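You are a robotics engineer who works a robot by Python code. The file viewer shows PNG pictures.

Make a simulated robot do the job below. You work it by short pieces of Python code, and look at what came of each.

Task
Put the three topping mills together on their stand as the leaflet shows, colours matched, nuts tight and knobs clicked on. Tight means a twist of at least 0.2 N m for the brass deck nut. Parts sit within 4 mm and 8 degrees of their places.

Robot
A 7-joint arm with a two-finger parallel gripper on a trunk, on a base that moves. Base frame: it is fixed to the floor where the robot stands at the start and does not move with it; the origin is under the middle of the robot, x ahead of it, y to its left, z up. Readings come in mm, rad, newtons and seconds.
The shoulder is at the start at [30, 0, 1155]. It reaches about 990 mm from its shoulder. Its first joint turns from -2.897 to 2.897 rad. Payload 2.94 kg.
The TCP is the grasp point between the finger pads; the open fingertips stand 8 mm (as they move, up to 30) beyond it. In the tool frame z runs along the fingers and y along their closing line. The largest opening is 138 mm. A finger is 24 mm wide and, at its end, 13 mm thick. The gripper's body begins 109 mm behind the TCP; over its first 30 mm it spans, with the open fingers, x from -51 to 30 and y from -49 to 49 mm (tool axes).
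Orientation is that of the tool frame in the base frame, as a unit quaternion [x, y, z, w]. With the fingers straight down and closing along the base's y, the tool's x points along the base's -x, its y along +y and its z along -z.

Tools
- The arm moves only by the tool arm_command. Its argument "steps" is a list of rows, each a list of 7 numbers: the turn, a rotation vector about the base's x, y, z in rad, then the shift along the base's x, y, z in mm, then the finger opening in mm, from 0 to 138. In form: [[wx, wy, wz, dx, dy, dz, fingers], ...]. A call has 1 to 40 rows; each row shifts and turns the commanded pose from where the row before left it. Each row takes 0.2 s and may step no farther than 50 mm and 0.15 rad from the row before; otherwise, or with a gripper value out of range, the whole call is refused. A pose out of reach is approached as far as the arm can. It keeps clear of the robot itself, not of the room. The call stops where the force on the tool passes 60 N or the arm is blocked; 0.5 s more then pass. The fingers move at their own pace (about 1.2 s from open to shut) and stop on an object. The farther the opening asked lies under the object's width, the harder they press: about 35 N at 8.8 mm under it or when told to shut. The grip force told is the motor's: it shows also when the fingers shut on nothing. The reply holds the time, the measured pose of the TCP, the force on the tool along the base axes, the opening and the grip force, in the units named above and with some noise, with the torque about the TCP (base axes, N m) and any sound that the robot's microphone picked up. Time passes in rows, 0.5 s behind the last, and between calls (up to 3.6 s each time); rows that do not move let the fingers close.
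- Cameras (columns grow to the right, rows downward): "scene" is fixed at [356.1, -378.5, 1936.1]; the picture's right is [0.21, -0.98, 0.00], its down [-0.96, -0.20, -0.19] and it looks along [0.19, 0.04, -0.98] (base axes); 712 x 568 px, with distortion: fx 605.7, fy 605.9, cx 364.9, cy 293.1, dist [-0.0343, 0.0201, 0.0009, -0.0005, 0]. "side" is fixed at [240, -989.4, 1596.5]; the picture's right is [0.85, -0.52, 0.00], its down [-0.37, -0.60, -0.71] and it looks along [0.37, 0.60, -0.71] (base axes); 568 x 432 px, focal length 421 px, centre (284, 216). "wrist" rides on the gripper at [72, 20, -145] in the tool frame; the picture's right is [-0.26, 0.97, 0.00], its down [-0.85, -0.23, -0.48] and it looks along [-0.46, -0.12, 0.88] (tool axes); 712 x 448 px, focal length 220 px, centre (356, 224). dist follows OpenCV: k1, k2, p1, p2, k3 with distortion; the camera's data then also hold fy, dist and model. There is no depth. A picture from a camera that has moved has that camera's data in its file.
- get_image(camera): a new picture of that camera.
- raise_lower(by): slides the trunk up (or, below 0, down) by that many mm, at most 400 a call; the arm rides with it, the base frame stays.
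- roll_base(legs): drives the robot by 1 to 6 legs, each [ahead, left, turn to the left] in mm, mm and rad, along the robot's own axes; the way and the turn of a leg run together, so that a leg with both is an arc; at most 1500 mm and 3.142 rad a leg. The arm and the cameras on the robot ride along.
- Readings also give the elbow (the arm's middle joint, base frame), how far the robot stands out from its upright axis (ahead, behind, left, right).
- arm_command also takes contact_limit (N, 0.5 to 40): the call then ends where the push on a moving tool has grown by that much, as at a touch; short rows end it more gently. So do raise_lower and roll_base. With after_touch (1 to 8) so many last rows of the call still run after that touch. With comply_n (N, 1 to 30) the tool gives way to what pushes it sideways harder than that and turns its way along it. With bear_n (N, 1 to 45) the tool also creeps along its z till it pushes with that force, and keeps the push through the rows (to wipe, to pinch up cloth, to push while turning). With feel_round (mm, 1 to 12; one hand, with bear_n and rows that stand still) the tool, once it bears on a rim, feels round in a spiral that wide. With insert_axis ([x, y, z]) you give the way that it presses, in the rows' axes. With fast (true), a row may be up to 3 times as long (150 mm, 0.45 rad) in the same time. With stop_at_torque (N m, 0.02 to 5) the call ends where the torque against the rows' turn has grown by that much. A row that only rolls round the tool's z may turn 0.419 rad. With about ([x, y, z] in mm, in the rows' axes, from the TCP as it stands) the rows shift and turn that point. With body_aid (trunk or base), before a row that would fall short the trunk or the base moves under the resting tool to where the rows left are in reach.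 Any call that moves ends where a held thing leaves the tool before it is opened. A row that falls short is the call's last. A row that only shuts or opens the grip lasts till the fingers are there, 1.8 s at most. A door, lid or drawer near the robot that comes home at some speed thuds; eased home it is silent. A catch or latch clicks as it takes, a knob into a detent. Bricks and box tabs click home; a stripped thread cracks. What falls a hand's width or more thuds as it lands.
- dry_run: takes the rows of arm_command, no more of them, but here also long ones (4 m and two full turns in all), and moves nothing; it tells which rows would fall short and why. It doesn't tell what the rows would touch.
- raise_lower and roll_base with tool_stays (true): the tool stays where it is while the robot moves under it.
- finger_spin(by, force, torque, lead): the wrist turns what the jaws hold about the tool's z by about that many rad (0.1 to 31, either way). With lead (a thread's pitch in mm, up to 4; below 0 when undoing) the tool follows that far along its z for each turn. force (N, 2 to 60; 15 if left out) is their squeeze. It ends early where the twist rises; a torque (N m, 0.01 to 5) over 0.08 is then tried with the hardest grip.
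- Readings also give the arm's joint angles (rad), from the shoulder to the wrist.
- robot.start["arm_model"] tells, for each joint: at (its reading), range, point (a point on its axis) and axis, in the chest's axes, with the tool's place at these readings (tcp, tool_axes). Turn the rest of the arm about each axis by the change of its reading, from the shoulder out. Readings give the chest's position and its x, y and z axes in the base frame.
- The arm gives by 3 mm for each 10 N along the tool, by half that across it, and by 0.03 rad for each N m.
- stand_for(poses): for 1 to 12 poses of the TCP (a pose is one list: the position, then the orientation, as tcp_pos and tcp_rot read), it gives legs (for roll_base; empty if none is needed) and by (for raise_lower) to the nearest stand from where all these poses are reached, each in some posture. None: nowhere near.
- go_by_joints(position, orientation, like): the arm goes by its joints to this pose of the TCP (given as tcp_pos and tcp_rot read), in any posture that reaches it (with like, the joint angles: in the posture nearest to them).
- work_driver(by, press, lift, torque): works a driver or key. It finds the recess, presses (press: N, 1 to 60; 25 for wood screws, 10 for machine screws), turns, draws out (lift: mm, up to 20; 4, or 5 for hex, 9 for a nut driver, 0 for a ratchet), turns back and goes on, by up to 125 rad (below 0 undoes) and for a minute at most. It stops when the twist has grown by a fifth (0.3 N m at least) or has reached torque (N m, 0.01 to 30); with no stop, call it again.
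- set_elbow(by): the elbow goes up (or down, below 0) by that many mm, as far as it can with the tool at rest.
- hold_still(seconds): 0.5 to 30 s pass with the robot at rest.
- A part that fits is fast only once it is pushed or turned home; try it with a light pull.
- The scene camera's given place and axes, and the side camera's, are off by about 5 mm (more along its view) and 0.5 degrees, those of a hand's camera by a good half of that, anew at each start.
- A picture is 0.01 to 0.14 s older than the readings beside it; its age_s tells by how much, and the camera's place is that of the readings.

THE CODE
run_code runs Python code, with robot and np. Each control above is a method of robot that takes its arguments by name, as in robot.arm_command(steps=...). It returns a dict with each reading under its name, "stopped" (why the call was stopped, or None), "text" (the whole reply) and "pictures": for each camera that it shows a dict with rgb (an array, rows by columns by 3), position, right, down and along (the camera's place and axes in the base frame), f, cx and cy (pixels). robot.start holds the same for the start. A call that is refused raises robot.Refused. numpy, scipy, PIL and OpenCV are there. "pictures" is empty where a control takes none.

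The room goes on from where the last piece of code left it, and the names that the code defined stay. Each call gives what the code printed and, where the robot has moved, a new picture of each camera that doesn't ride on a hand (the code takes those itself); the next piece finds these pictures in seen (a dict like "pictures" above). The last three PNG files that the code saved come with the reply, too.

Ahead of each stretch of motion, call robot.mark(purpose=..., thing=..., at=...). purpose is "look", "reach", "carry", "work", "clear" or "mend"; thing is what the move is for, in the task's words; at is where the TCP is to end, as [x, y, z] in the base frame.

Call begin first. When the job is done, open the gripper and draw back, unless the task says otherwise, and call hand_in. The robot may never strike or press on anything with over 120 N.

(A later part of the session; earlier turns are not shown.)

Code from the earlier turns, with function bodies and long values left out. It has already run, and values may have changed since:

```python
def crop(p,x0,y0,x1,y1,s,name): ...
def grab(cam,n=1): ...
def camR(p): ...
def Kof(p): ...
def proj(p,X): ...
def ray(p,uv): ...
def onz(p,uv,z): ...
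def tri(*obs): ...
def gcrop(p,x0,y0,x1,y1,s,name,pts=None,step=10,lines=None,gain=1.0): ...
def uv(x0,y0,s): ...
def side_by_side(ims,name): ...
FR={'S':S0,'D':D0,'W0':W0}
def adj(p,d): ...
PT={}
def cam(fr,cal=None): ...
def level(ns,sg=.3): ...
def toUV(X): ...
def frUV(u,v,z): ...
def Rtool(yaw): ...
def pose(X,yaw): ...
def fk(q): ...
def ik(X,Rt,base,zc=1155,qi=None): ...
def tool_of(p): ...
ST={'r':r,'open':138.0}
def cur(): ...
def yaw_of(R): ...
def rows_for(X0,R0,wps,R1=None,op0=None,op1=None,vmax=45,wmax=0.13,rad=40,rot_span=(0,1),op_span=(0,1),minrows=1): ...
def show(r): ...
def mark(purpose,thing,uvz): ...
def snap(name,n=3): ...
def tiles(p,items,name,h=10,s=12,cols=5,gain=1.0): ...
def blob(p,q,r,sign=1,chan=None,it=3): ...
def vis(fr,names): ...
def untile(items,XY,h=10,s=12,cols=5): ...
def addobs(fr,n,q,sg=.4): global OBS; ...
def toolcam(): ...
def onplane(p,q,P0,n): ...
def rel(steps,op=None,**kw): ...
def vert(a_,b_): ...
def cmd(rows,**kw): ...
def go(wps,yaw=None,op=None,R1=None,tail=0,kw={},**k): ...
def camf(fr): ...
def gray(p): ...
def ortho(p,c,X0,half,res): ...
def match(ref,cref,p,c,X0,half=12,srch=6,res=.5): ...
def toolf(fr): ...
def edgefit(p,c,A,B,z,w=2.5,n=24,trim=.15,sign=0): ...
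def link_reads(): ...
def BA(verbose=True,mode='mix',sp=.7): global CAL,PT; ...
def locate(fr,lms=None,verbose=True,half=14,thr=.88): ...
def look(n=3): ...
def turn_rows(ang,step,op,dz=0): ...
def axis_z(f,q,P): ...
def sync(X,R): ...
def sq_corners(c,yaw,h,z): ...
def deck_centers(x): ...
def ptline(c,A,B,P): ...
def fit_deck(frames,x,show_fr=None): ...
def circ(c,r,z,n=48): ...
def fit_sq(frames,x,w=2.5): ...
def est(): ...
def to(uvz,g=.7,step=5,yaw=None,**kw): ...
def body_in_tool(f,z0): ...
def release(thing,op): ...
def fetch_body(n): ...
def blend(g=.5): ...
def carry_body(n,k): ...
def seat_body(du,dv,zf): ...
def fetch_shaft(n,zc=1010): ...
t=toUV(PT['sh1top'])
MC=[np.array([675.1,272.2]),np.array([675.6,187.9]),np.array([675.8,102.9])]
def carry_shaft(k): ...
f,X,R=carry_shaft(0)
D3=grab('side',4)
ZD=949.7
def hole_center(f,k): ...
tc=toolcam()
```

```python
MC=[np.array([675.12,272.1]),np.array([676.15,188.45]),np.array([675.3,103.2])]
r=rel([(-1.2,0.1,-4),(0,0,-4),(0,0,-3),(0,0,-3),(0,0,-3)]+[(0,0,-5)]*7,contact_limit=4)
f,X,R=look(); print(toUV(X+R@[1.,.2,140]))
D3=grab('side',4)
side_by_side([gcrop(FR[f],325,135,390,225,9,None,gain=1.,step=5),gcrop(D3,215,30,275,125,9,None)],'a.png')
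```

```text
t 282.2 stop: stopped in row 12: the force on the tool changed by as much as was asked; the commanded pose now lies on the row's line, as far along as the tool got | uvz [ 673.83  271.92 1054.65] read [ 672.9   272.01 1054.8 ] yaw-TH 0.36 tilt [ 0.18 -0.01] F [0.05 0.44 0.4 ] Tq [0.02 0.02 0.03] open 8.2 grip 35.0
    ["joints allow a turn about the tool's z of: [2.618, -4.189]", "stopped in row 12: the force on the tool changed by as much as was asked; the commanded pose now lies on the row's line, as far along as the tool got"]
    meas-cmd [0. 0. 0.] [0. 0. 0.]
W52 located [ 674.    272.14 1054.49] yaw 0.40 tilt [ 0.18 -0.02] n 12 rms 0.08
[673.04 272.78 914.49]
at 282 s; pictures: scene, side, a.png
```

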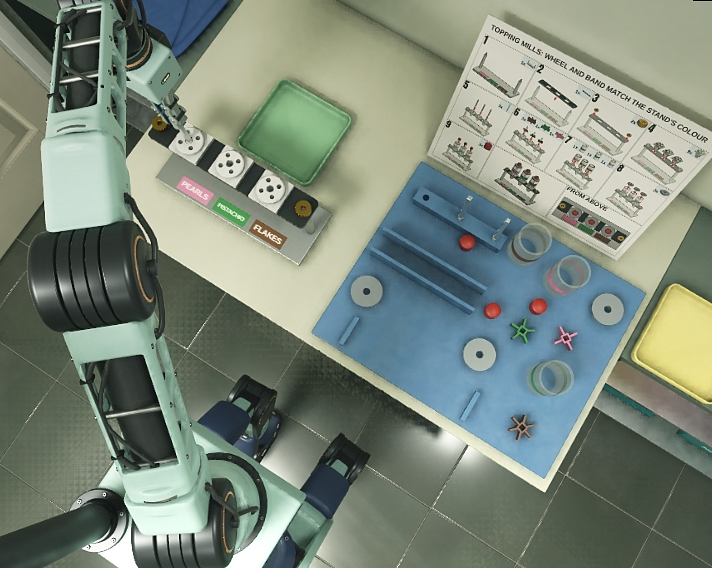

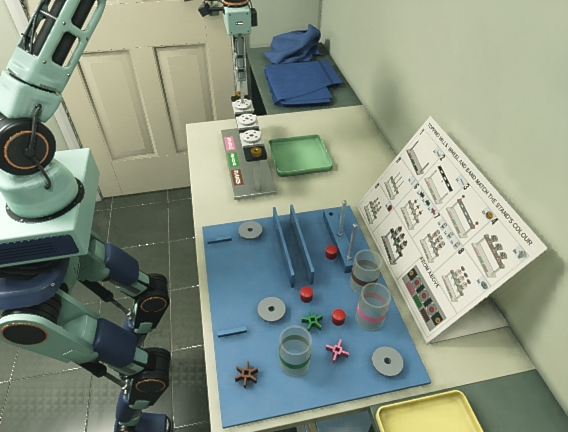

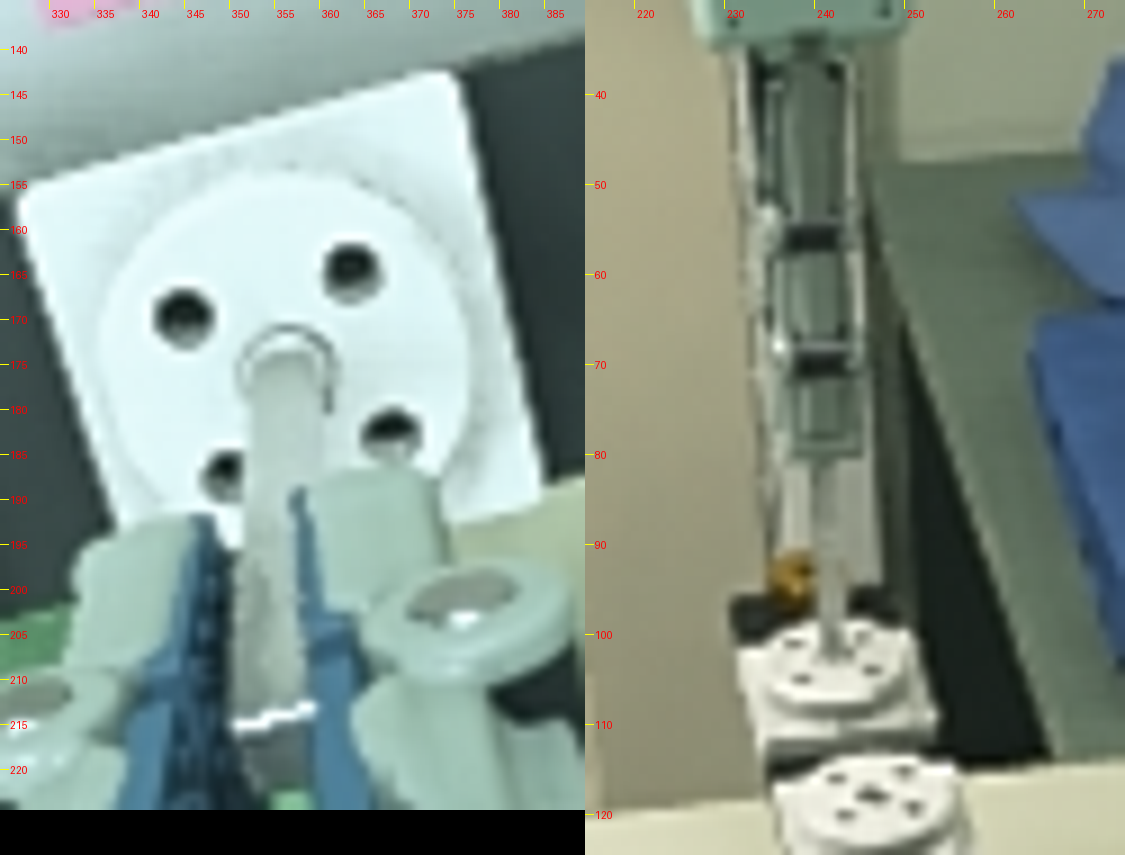

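```python
mark('work','shaft',(675,272,1054))
r=rel([(0.4,0,-1.5),(0,0,-1.5),(0,0,-1.5),(0,0,-1.5)],contact_limit=10)
f,X,R=look(); print(toUV(X+R@[1.,.2,140]))
gcrop(FR[f],325,135,390,225,9,'a.png',gain=1.,step=5)
```

```text
t 283.2 stop: None | uvz [ 674.77  272.49 1055.66] read [ 674.7   273.51 1055.4 ] yaw-TH 0.43 tilt [0.17 0.06] F [-0.44 -0.26  9.6 ] Tq [-0.07  0.12 -0.02] open 8.2 grip 34.6
    ["joints allow a turn about the tool's z of: [2.618, -4.189]"]
    meas-cmd [0.54 0.57 7.02] [-0.01  0.07  0.07]
W53 located [ 674.57  272.65 1054.54] yaw 0.42 tilt [0.17 0.07] n 12 rms 0.10
[673.4  273.25 914.54]
at 283 s; pictures: scene, side, a.png
```

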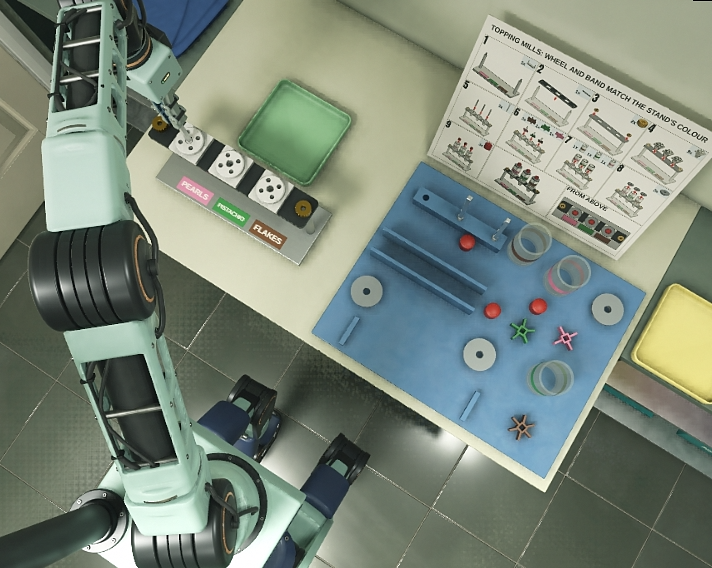

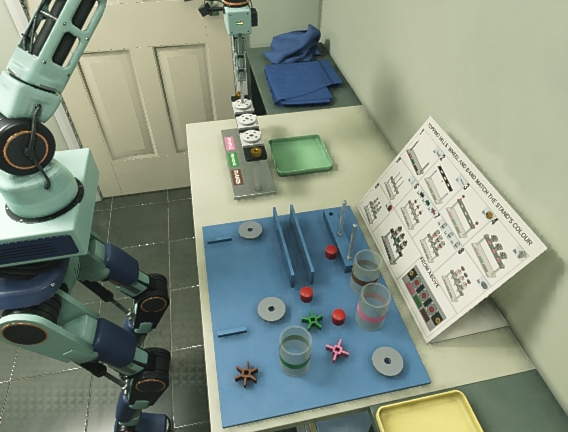

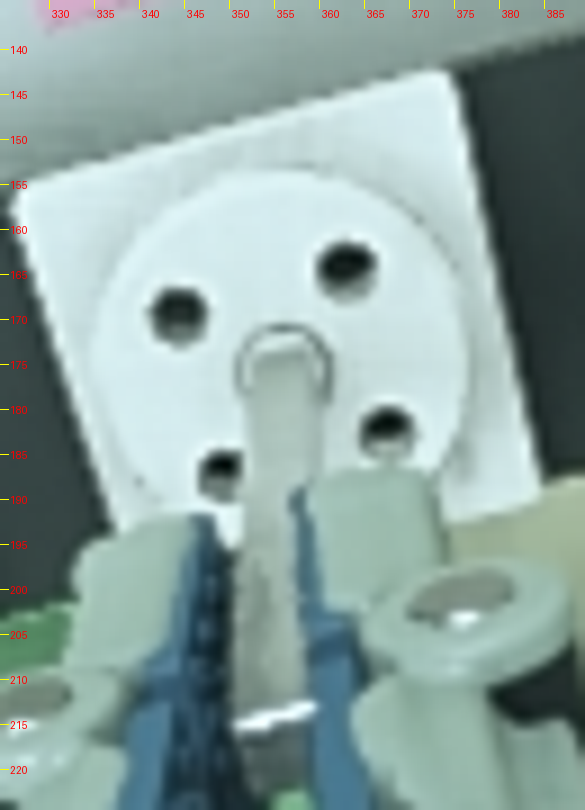

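```python
mark('clear','shaft',(674.6,272.6,1055))
rel([(0,0,5)],op=30)
f,X,R=look(); blend()
gcrop(FR[f],325,135,390,225,9,'a.png',gain=1.,step=5)
f=fetch_shaft('sh2top',zc=1115)
gcrop(FR[f],320,150,400,240,9,'b.png',gain=1.3,pts=proj(camf(f),[PT['sh2top'],PT['sh2col']]))
```

```text
t 284.0 stop: None | uvz [ 675.05  272.59 1055.16] read [ 674.98  273.61 1054.9 ] yaw-TH 0.42 tilt [0.17 0.06] F [-0.04  0.41 -0.3 ] Tq [ 0.04 -0.01  0.02] open 29.6 grip 0.1
    ["joints allow a turn about the tool's z of: [2.618, -4.189]"]
    meas-cmd [0.83 0.67 1.52] [-0.    0.07  0.06]
W54 located [ 674.91  272.82 1054.23] yaw 0.41 tilt [0.19 0.07] n 11 rms 0.07
t 288.0 stop: None | uvz [ 841.23 -195.56  962.91] read [ 841.99 -194.28  962.1 ] yaw-TH -0.05 tilt [-0.07 -0.15] F [-0.26  0.12  0.1 ] Tq [ 0.    0.   -0.02] open 29.6 grip 0.1
    ["joints allow a turn about the tool's z of: [3.491, -3.316]"]
    meas-cmd [-1.36 -1.54  0.91] [-0.07 -0.15 -0.16]
W55 located [ 841.14 -194.56  961.96] yaw -0.08 tilt [-0.03 -0.13] n 4 rms 0.09
[-1.41  0.55 13.91]
at 288 s; pictures: scene, side, a.png, b.png
```

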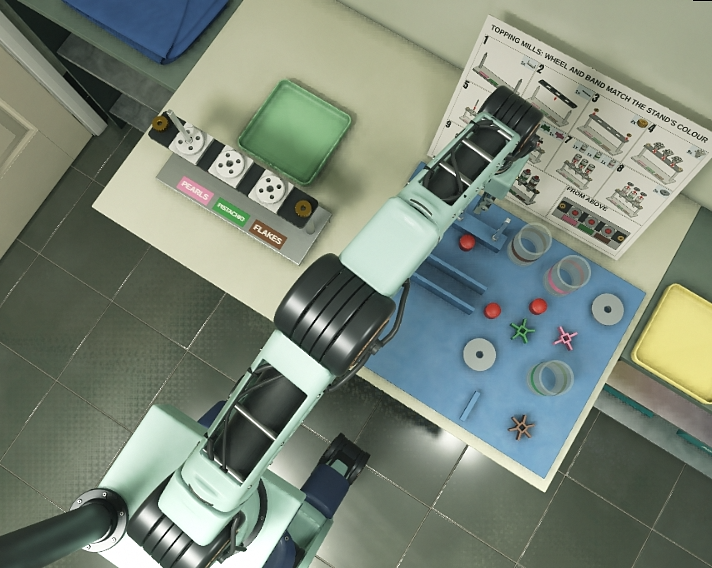

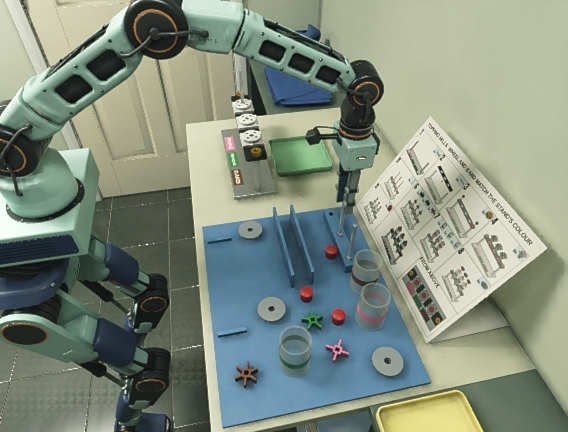

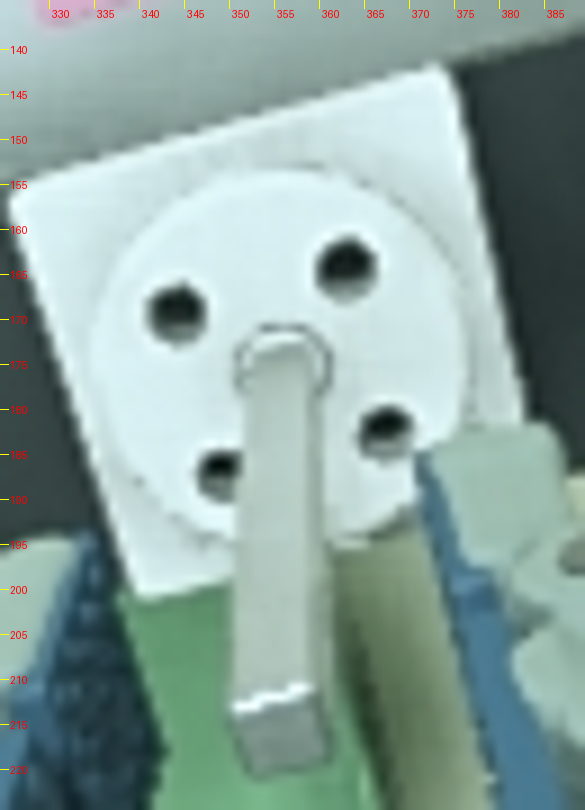

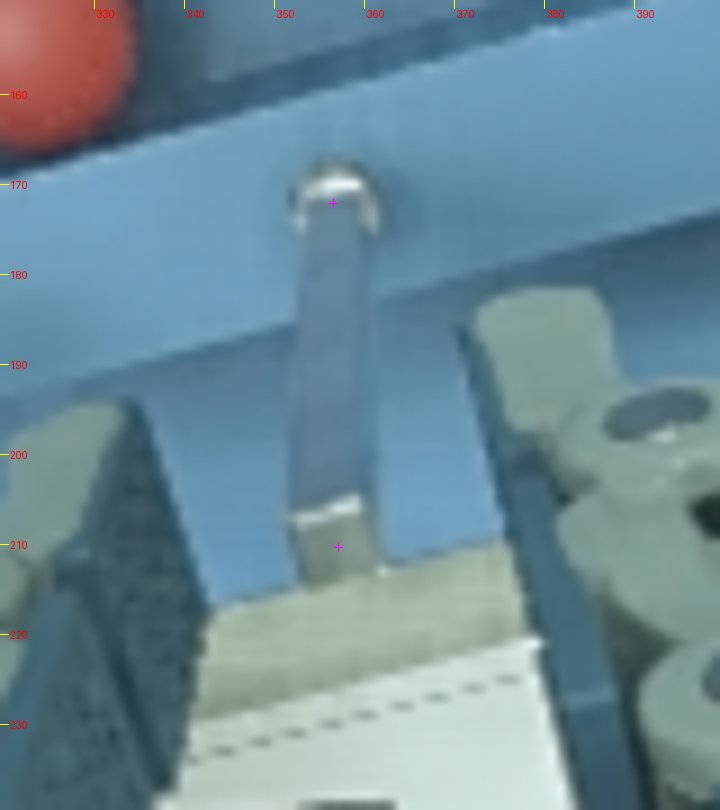

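```python
def grip_shaft(n):
    t=toUV(PT[n])
    to((t[0]-.3,t[1],948),g=.5,yaw=0.1,step=7)
    f,X,R=look(); e=R.T@(PT[n]-X); print(e)
    if abs(e[1])>2 or abs(e[0])>4: print('OFF'); return None
    rel([(0,0,0)],op=0)
    f,X,R=look(); blend(); print(R.T@(PT[n]-X))
    return X[2]-948
def shaft_view(f,k):
    X,R=toolf(f); D3=grab('side',4); q=proj(cam('D'),frUV(*MC[k],ZD))[0]
    print('pred foot',toUV(X+R@[.3,0,140]),'hole',MC[k])
    side_by_side([gcrop(FR[f],335,145,380,225,11,None,step=5,pts=proj(camf(f),[frUV(*MC[k],ZD)])),gcrop(D3,q[0]-20,q[1]-45,q[0]+20,q[1]+15,14,None,step=5,pts=proj(cam('D'),[frUV(*MC[k],ZD),X+R@[.3,0,140]]))],'a.png')
dz=grip_shaft('sh2top')
if dz is not None:
    f,X,R=carry_shaft(1); shaft_view(f,1)
```

```text
t 288.7 stop: None | uvz [ 843.14 -193.73  947.09] read [ 843.09 -193.78  946.5 ] yaw-TH -0.02 tilt [ 0.07 -0.01] F [-0.32  0.31  0.3 ] Tq [ 0.   -0.03  0.01] open 29.6 grip 0.0
    ["joints allow a turn about the tool's z of: [3.491, -3.316]"]
    meas-cmd [-0.02  0.03 -0.95] [ 0.07 -0.01 -0.21]
W56 located [ 843.1  -193.75  947.4 ] yaw -0.05 tilt [ 0.06 -0.01] n 4 rms 0.09
[ 0.51 -0.27 -0.65]
t 289.4 stop: None | uvz [ 843.11 -193.64  946.89] read [ 843.18 -193.75  946.4 ] yaw-TH -0.02 tilt [ 0.06 -0.01] F [0.37 0.45 0.2 ] Tq [-0.02 -0.02 -0.01] open 8.3 grip 34.8
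    ['mean force: [0.1, -0.11, -0.07]', "joints allow a turn about the tool's z of: [3.491, -3.316]"]
    meas-cmd [-0.04  0.12 -1.15] [ 0.06 -0.01 -0.21]
W57 located [ 843.1  -193.7   947.25] yaw -0.04 tilt [ 0.06 -0.01] n 4 rms 0.07
[ 0.51 -0.33 -0.8 ]
t 293.0 stop: None | uvz [ 675.34  188.26 1102.48] read [ 677.24  189.46 1103.3 ] yaw-TH -0.11 tilt [0.07 0.07] F [ 0.03  0.22 -0.2 ] Tq [-0.01  0.01  0.  ] open 8.3 grip 34.7
    ["joints allow a turn about the tool's z of: [2.618, -4.189]"]
    meas-cmd [-1.31 -0.19 -0.52] [ 0.07  0.07 -0.31]
W58 located [ 676.56  188.83 1103.25] yaw -0.10 tilt [-0.01  0.05] n 12 rms 0.08
pred foot [676.12 188.81 963.25] hole [676.15 188.45]
at 293 s; pictures: scene, side, a.png
```

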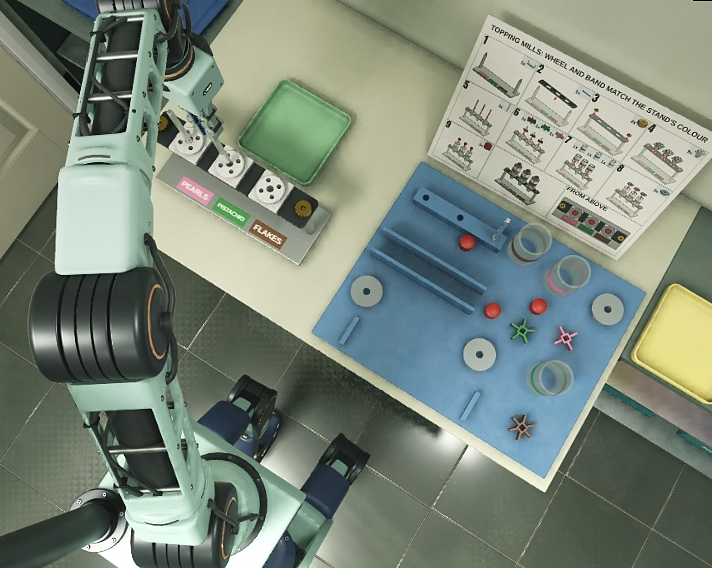

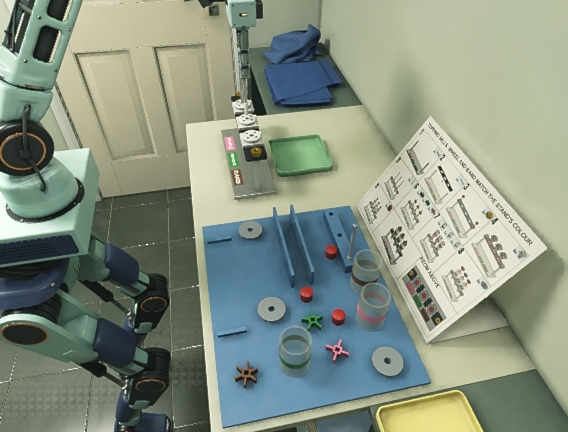

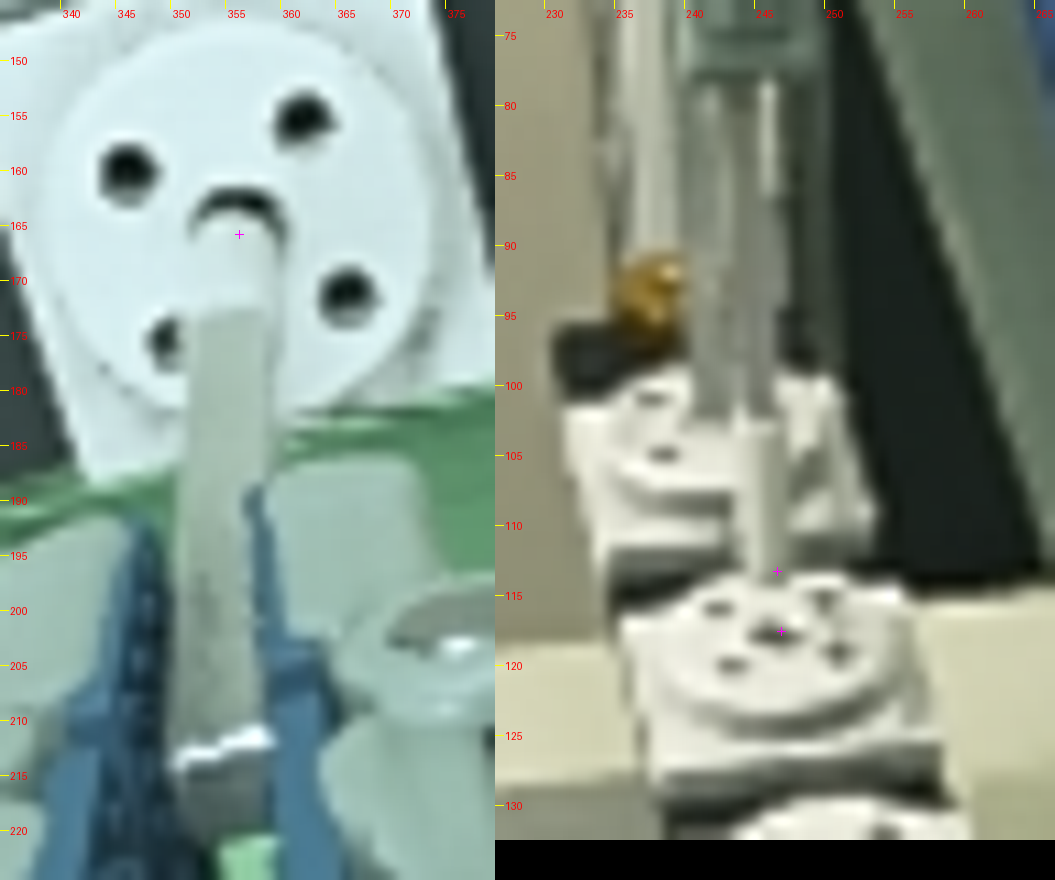

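```python
def seat_shaft(du,dv,dz0):
    tot=ST['LX'][2]-(1054.7+dz0)+3
    n=int((tot-14-6)//6); rest=tot-14-6*n
    r=rel([(du,dv,-5),(0,0,-5),(0,0,-4)]+[(0,0,-6)]*n+[(0,0,-rest/3)]*3,contact_limit=5)
    f,X,R=look(); gcrop(FR[f],325,135,390,225,7,'a.png',gain=1.,step=5)
    return X[2]-dz0
zt=seat_shaft(-0.3,-0.3,dz); print('top',zt)
if zt<1056:
    release('shaft',30)
    f,X,R=look(); gcrop(FR[f],325,135,390,225,7,'a.png',gain=1.,step=5)
    f=fetch_shaft('sh3top',zc=1115)
    gcrop(FR[f],320,150,400,240,7,'b.png',gain=1.3,pts=proj(camf(f),[PT['sh3top'],PT['sh3col']]))
```

```text
t 296.2 stop: stopped in row 11: the force on the tool changed by as much as was asked; the commanded pose now lies on the row's line, as far along as the tool got | uvz [ 674.65  187.34 1055.29] read [ 675.47  186.69 1054.3 ] yaw-TH -0.08 tilt [ 0.02 -0.08] F [0.37 0.45 1.5 ] Tq [ 0.05 -0.   -0.01] open 8.3 grip 34.9
    ["joints allow a turn about the tool's z of: [2.967, -4.189]", "stopped in row 11: the force on the tool changed by as much as was asked; the commanded pose now lies on the row's line, as far along as the tool got"]
    meas-cmd [0. 0. 0.] [0. 0. 0.]
W59 located [ 675.69  187.41 1054.03] yaw -0.08 tilt [ 0.04 -0.08] n 12 rms 0.08
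top 1054.7792044538548
t 296.7 stop: None | uvz [ 674.66  187.24 1055.18] read [ 675.41  186.57 1054.2 ] yaw-TH -0.08 tilt [ 0.02 -0.07] F [ 0.87 -0.64  0.7 ] Tq [0. 0. 0.] open 29.6 grip 0.0
    ['mean force: [0.16, -0.23, 0.38]', "joints allow a turn about the tool's z of: [2.967, -4.189]"]
    meas-cmd [-1.03 -0.17  1.15] [-0.02  0.01 -0.01]
W60 located [ 675.63  187.34 1053.98] yaw -0.08 tilt [ 0.04 -0.08] n 12 rms 0.08
t 300.7 stop: None | uvz [ 842.18 -269.99  962.96] read [ 843.16 -269.25  962.6 ] yaw-TH 0.51 tilt [-0.18 -0.08] F [-0.41 -0.04 -0.4 ] Tq [ 0.01  0.   -0.01] open 29.6 grip 0.1
    ["joints allow a turn about the tool's z of: [3.665, -3.142]"]
    meas-cmd [-0.27 -0.9   0.96] [-0.18 -0.08  0.41]
W61 located [ 843.9  -268.75  963.44] yaw 0.49 tilt [-0.16 -0.1 ] n 4 rms 0.18
[ 1.48 -0.29 15.39]
at 301 s; pictures: scene, side, a.png, b.png
```

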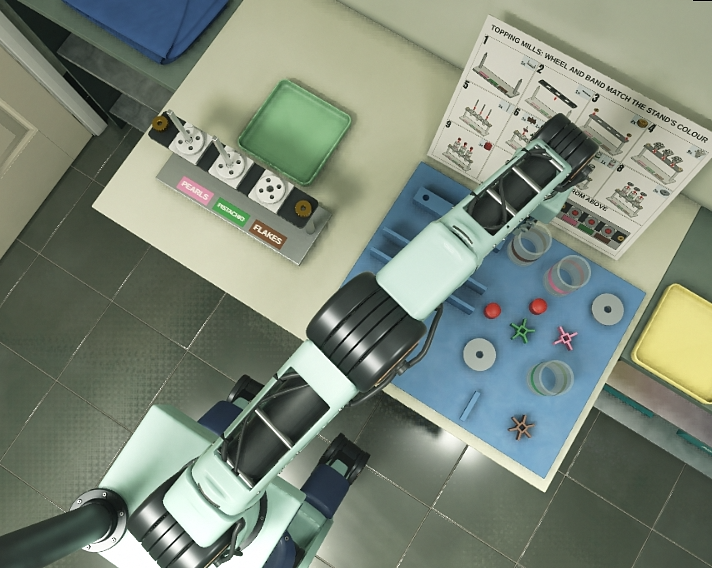

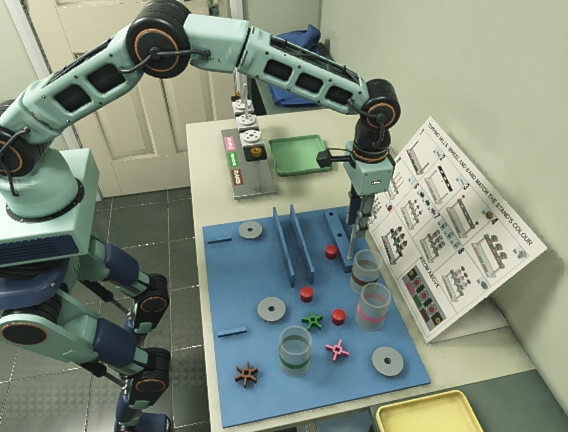

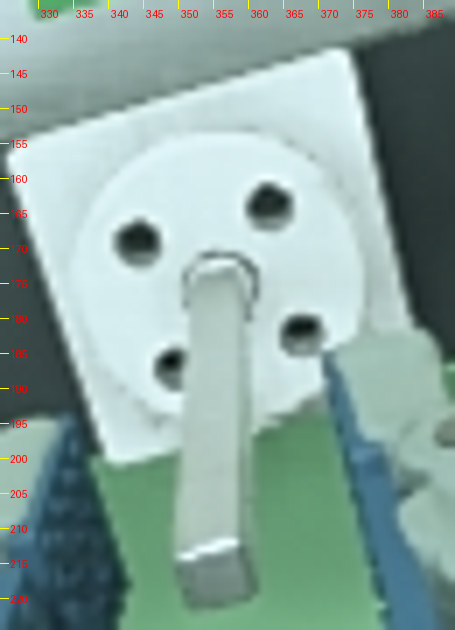

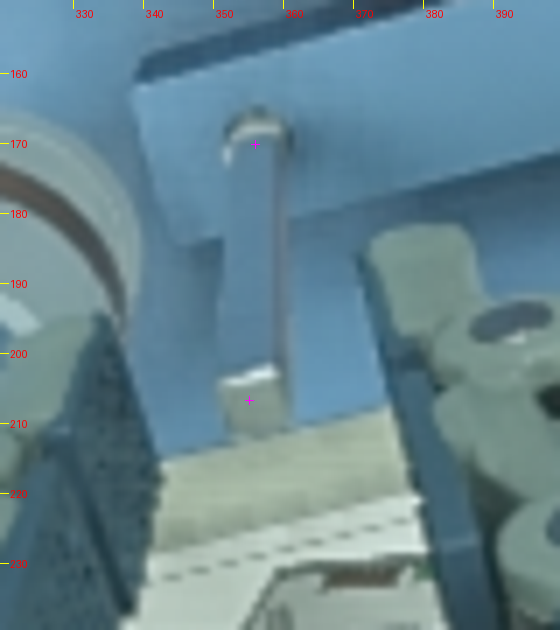

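```python
dz=grip_shaft('sh3top')
if dz is not None:
    f,X,R=carry_shaft(2); shaft_view(f,2)
    crop(FR[f],0,0,712,448,2,'b.png')
```

```text
t 301.5 stop: None | uvz [ 843.26 -269.36  948.54] read [ 844.11 -269.23  946.3 ] yaw-TH 0.50 tilt [-0.19 -0.14] F [-0.23  0.34  0.2 ] Tq [ 0.04 -0.01 -0.01] open 29.6 grip 0.1
    ["joints allow a turn about the tool's z of: [3.665, -3.142]"]
    meas-cmd [ 1.68 -0.09  1.98] [-0.19 -0.14  0.59]
W62 located [ 843.71 -268.23  947.79] yaw 0.47 tilt [-0.16 -0.14] n 4 rms 0.17
[ 1.27 -0.85 -0.26]
t 302.3 stop: None | uvz [ 842.68 -268.53  948.59] read [ 844.02 -269.26  946.5 ] yaw-TH -0.04 tilt [-0.15 -0.19] F [ 0.29 -0.21 -0.1 ] Tq [ 0.02 -0.02  0.  ] open 8.2 grip 35.2
    ['mean force: [-0.16, 0.07, 0.58]', "joints allow a turn about the tool's z of: [3.665, -3.142]"]
    meas-cmd [1.1  0.73 2.03] [-0.15 -0.19  0.05]
W63 located [ 843.68 -268.4   948.06] yaw -0.05 tilt [-0.13 -0.19] n 4 rms 0.16
[ 1.23 -0.69  0.01]
t 305.9 stop: None | uvz [ 673.09  101.81 1104.46] read [ 672.78  102.13 1103.  ] yaw-TH 0.42 tilt [0.01 0.27] F [ 0.76 -0.04 -0.6 ] Tq [ 0.01 -0.03 -0.01] open 8.2 grip 34.3
    ["joints allow a turn about the tool's z of: [3.316, -4.189]"]
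    meas-cmd [-2.71 -1.39  1.46] [0.01 0.27 0.22]
W64 located [ 672.91  102.89 1104.16] yaw 0.39 tilt [-0.04  0.27] n 11 rms 0.11
pred foot [671.96 102.79 964.17] hole [675.3 103.2]
at 306 s; pictures: scene, side, a.png, b.png
```

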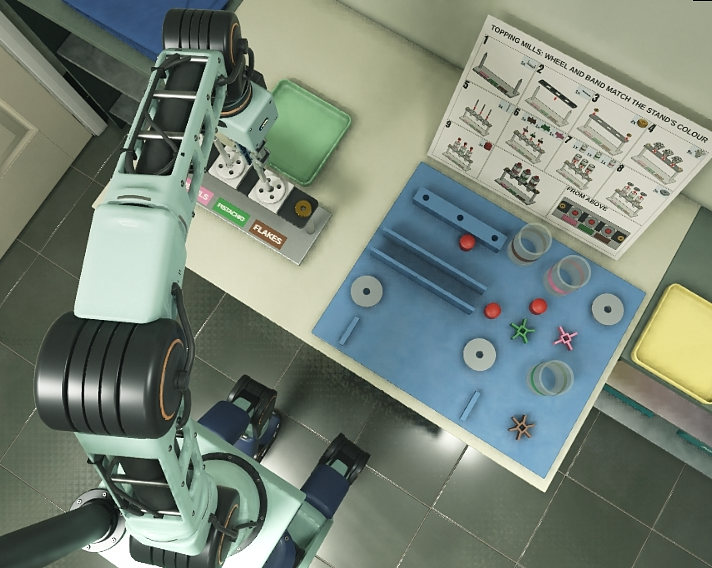

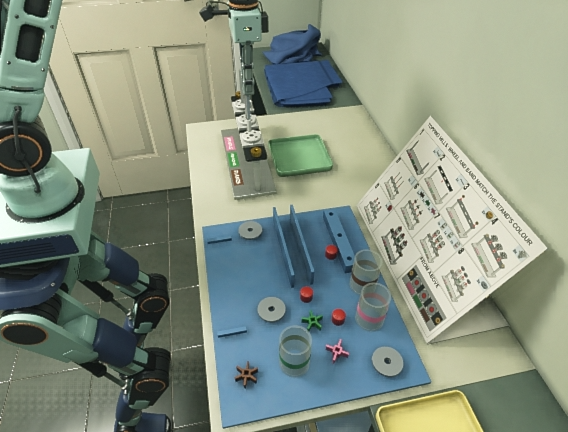

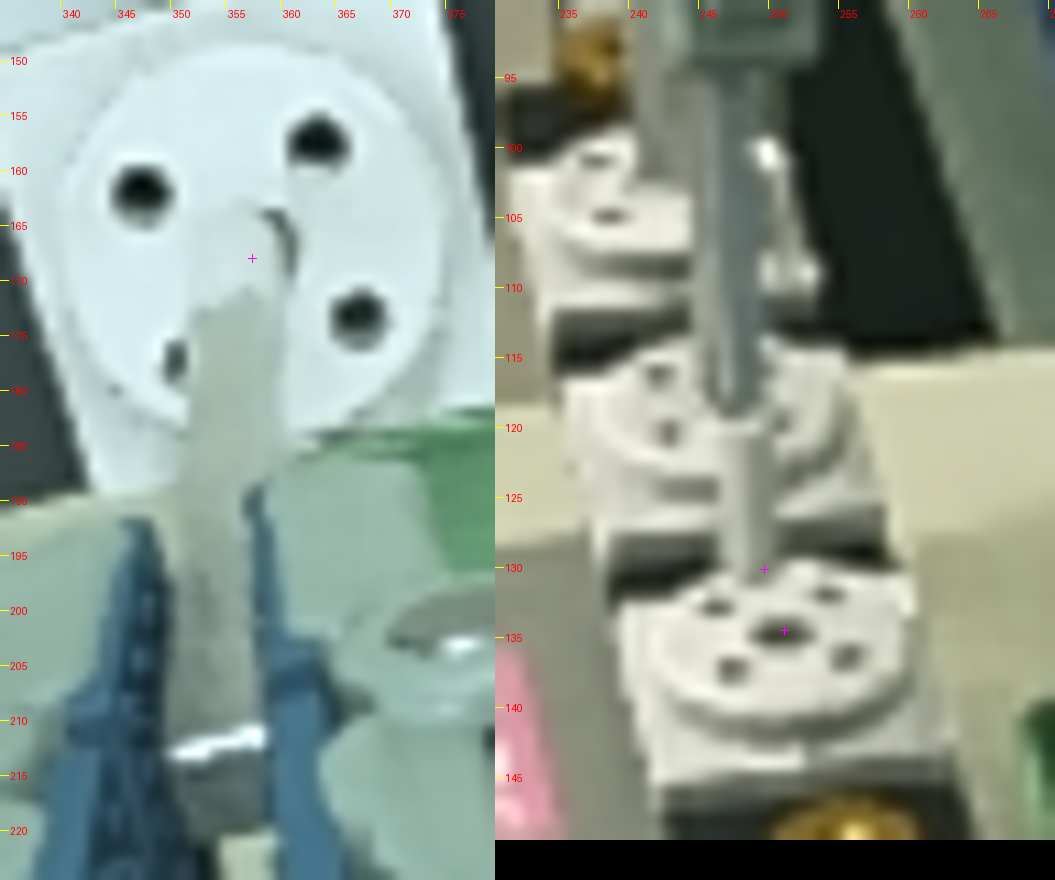

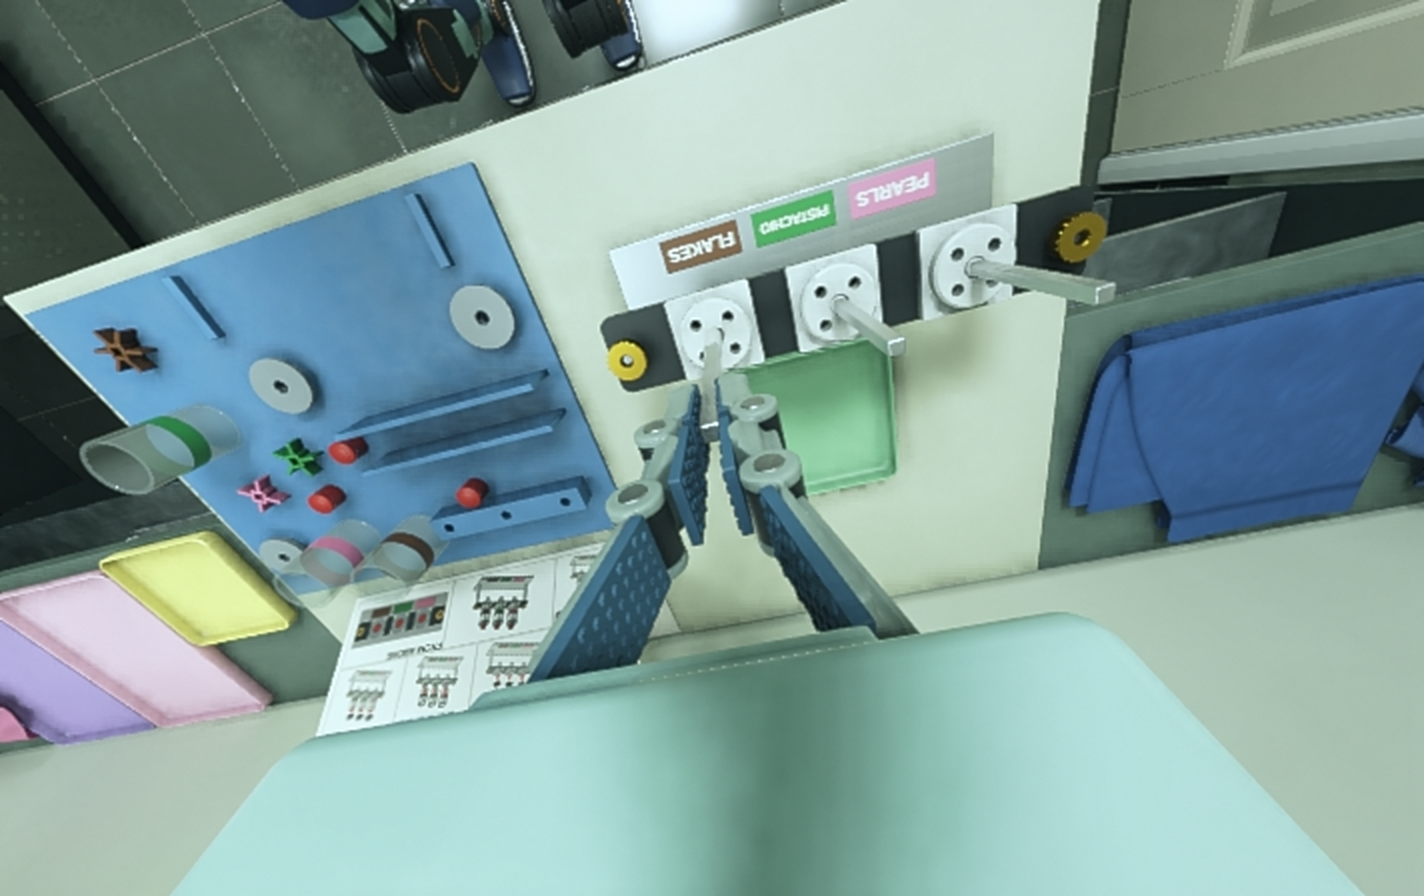

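```python
rel([(3.0,0.4,-4),(0,0,-4)])
f,X,R=look(); shaft_view(f,2)
```

```text
t 306.5 stop: None | uvz [ 676.27  103.04 1095.69] read [ 677.56  104.5  1094.3 ] yaw-TH 0.48 tilt [-0.05  0.18] F [ 1.1   0.19 -1.1 ] Tq [-0.01 -0.    0.  ] open 8.2 grip 35.1
    ["joints allow a turn about the tool's z of: [3.316, -4.189]"]
    meas-cmd [-2.53 -0.56  0.69] [-0.05  0.18  0.28]
W65 located [ 676.62  103.98 1095.65] yaw 0.41 tilt [-0.04  0.2 ] n 11 rms 0.14
pred foot [675.84 103.88 955.65] hole [675.3 103.2]
at 307 s; pictures: scene, side, a.png
```

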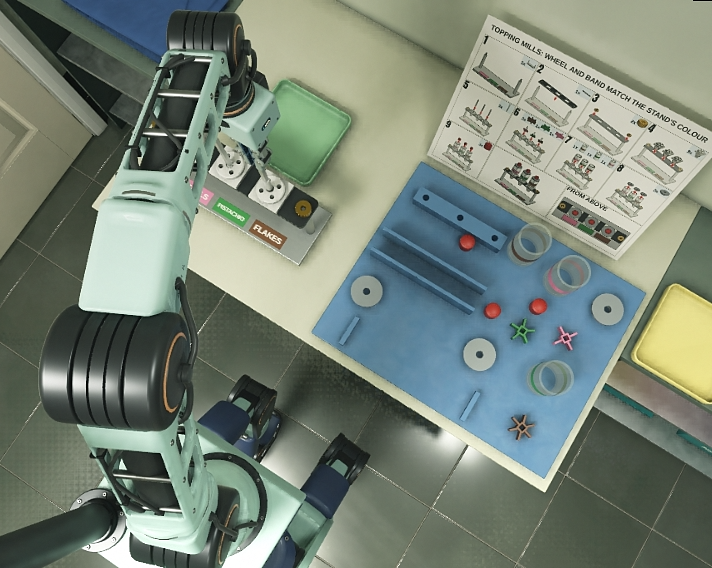

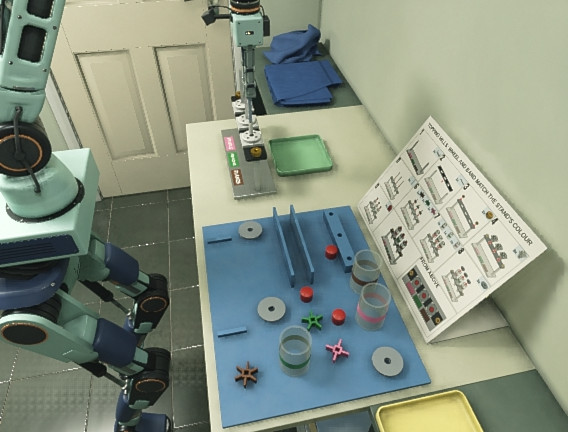

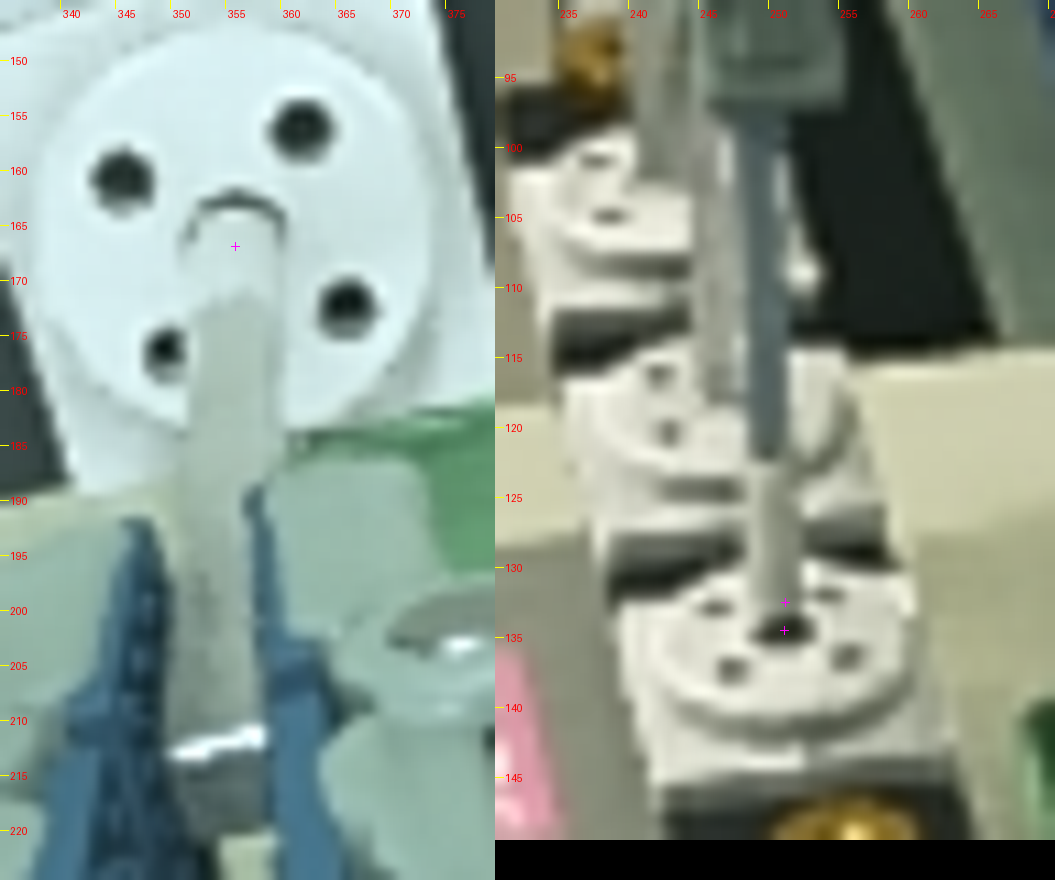

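```python
zt=seat_shaft(0.3,-0.5,dz); print('top',zt)
if zt<1056:
    release('shaft',30)
    f,X,R=look(); crop(FR[f],0,0,712,448,2,'a.png')
    gcrop(FR['W15'],80,140,220,270,8,'b.png'); gcrop(FR['W3'],110,230,200,310,10,'c.png',gain=1.3)
```

```text
t 309.1 stop: stopped in row 9: the force on the tool changed by as much as was asked; the commanded pose now lies on the row's line, as far along as the tool got | uvz [ 676.66  101.86 1054.46] read [ 679.55  103.1  1054.  ] yaw-TH 0.47 tilt [-0.02  0.2 ] F [ 0.79 -0.14  1.1 ] Tq [-0.03 -0.09 -0.04] open 8.2 grip 34.5
    ["joints allow a turn about the tool's z of: [3.316, -4.189]", "stopped in row 9: the force on the tool changed by as much as was asked; the commanded pose now lies on the row's line, as far along as the tool got"]
    meas-cmd [0. 0. 0.] [0. 0. 0.]
W66 located [ 677.68  103.31 1054.14] yaw 0.42 tilt [-0.04  0.22] n 11 rms 0.13
top 1054.0739230816132
t 309.9 stop: None | uvz [ 676.63  101.86 1054.44] read [ 679.55  103.1  1054.  ] yaw-TH 0.47 tilt [-0.02  0.21] F [-0.46  0.68  0.1 ] Tq [-0.02 -0.02 -0.01] open 29.5 grip 0.0
    ['mean force: [0.1, 0.27, -0.01]', "joints allow a turn about the tool's z of: [3.316, -4.189]"]
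    meas-cmd [-1.05 -1.46  0.3 ] [ 0.01 -0.01  0.05]
W67 located [ 677.66  103.28 1054.15] yaw 0.42 tilt [-0.04  0.23] n 11 rms 0.12
at 310 s; pictures: scene, side, a.png, b.png, c.png
```

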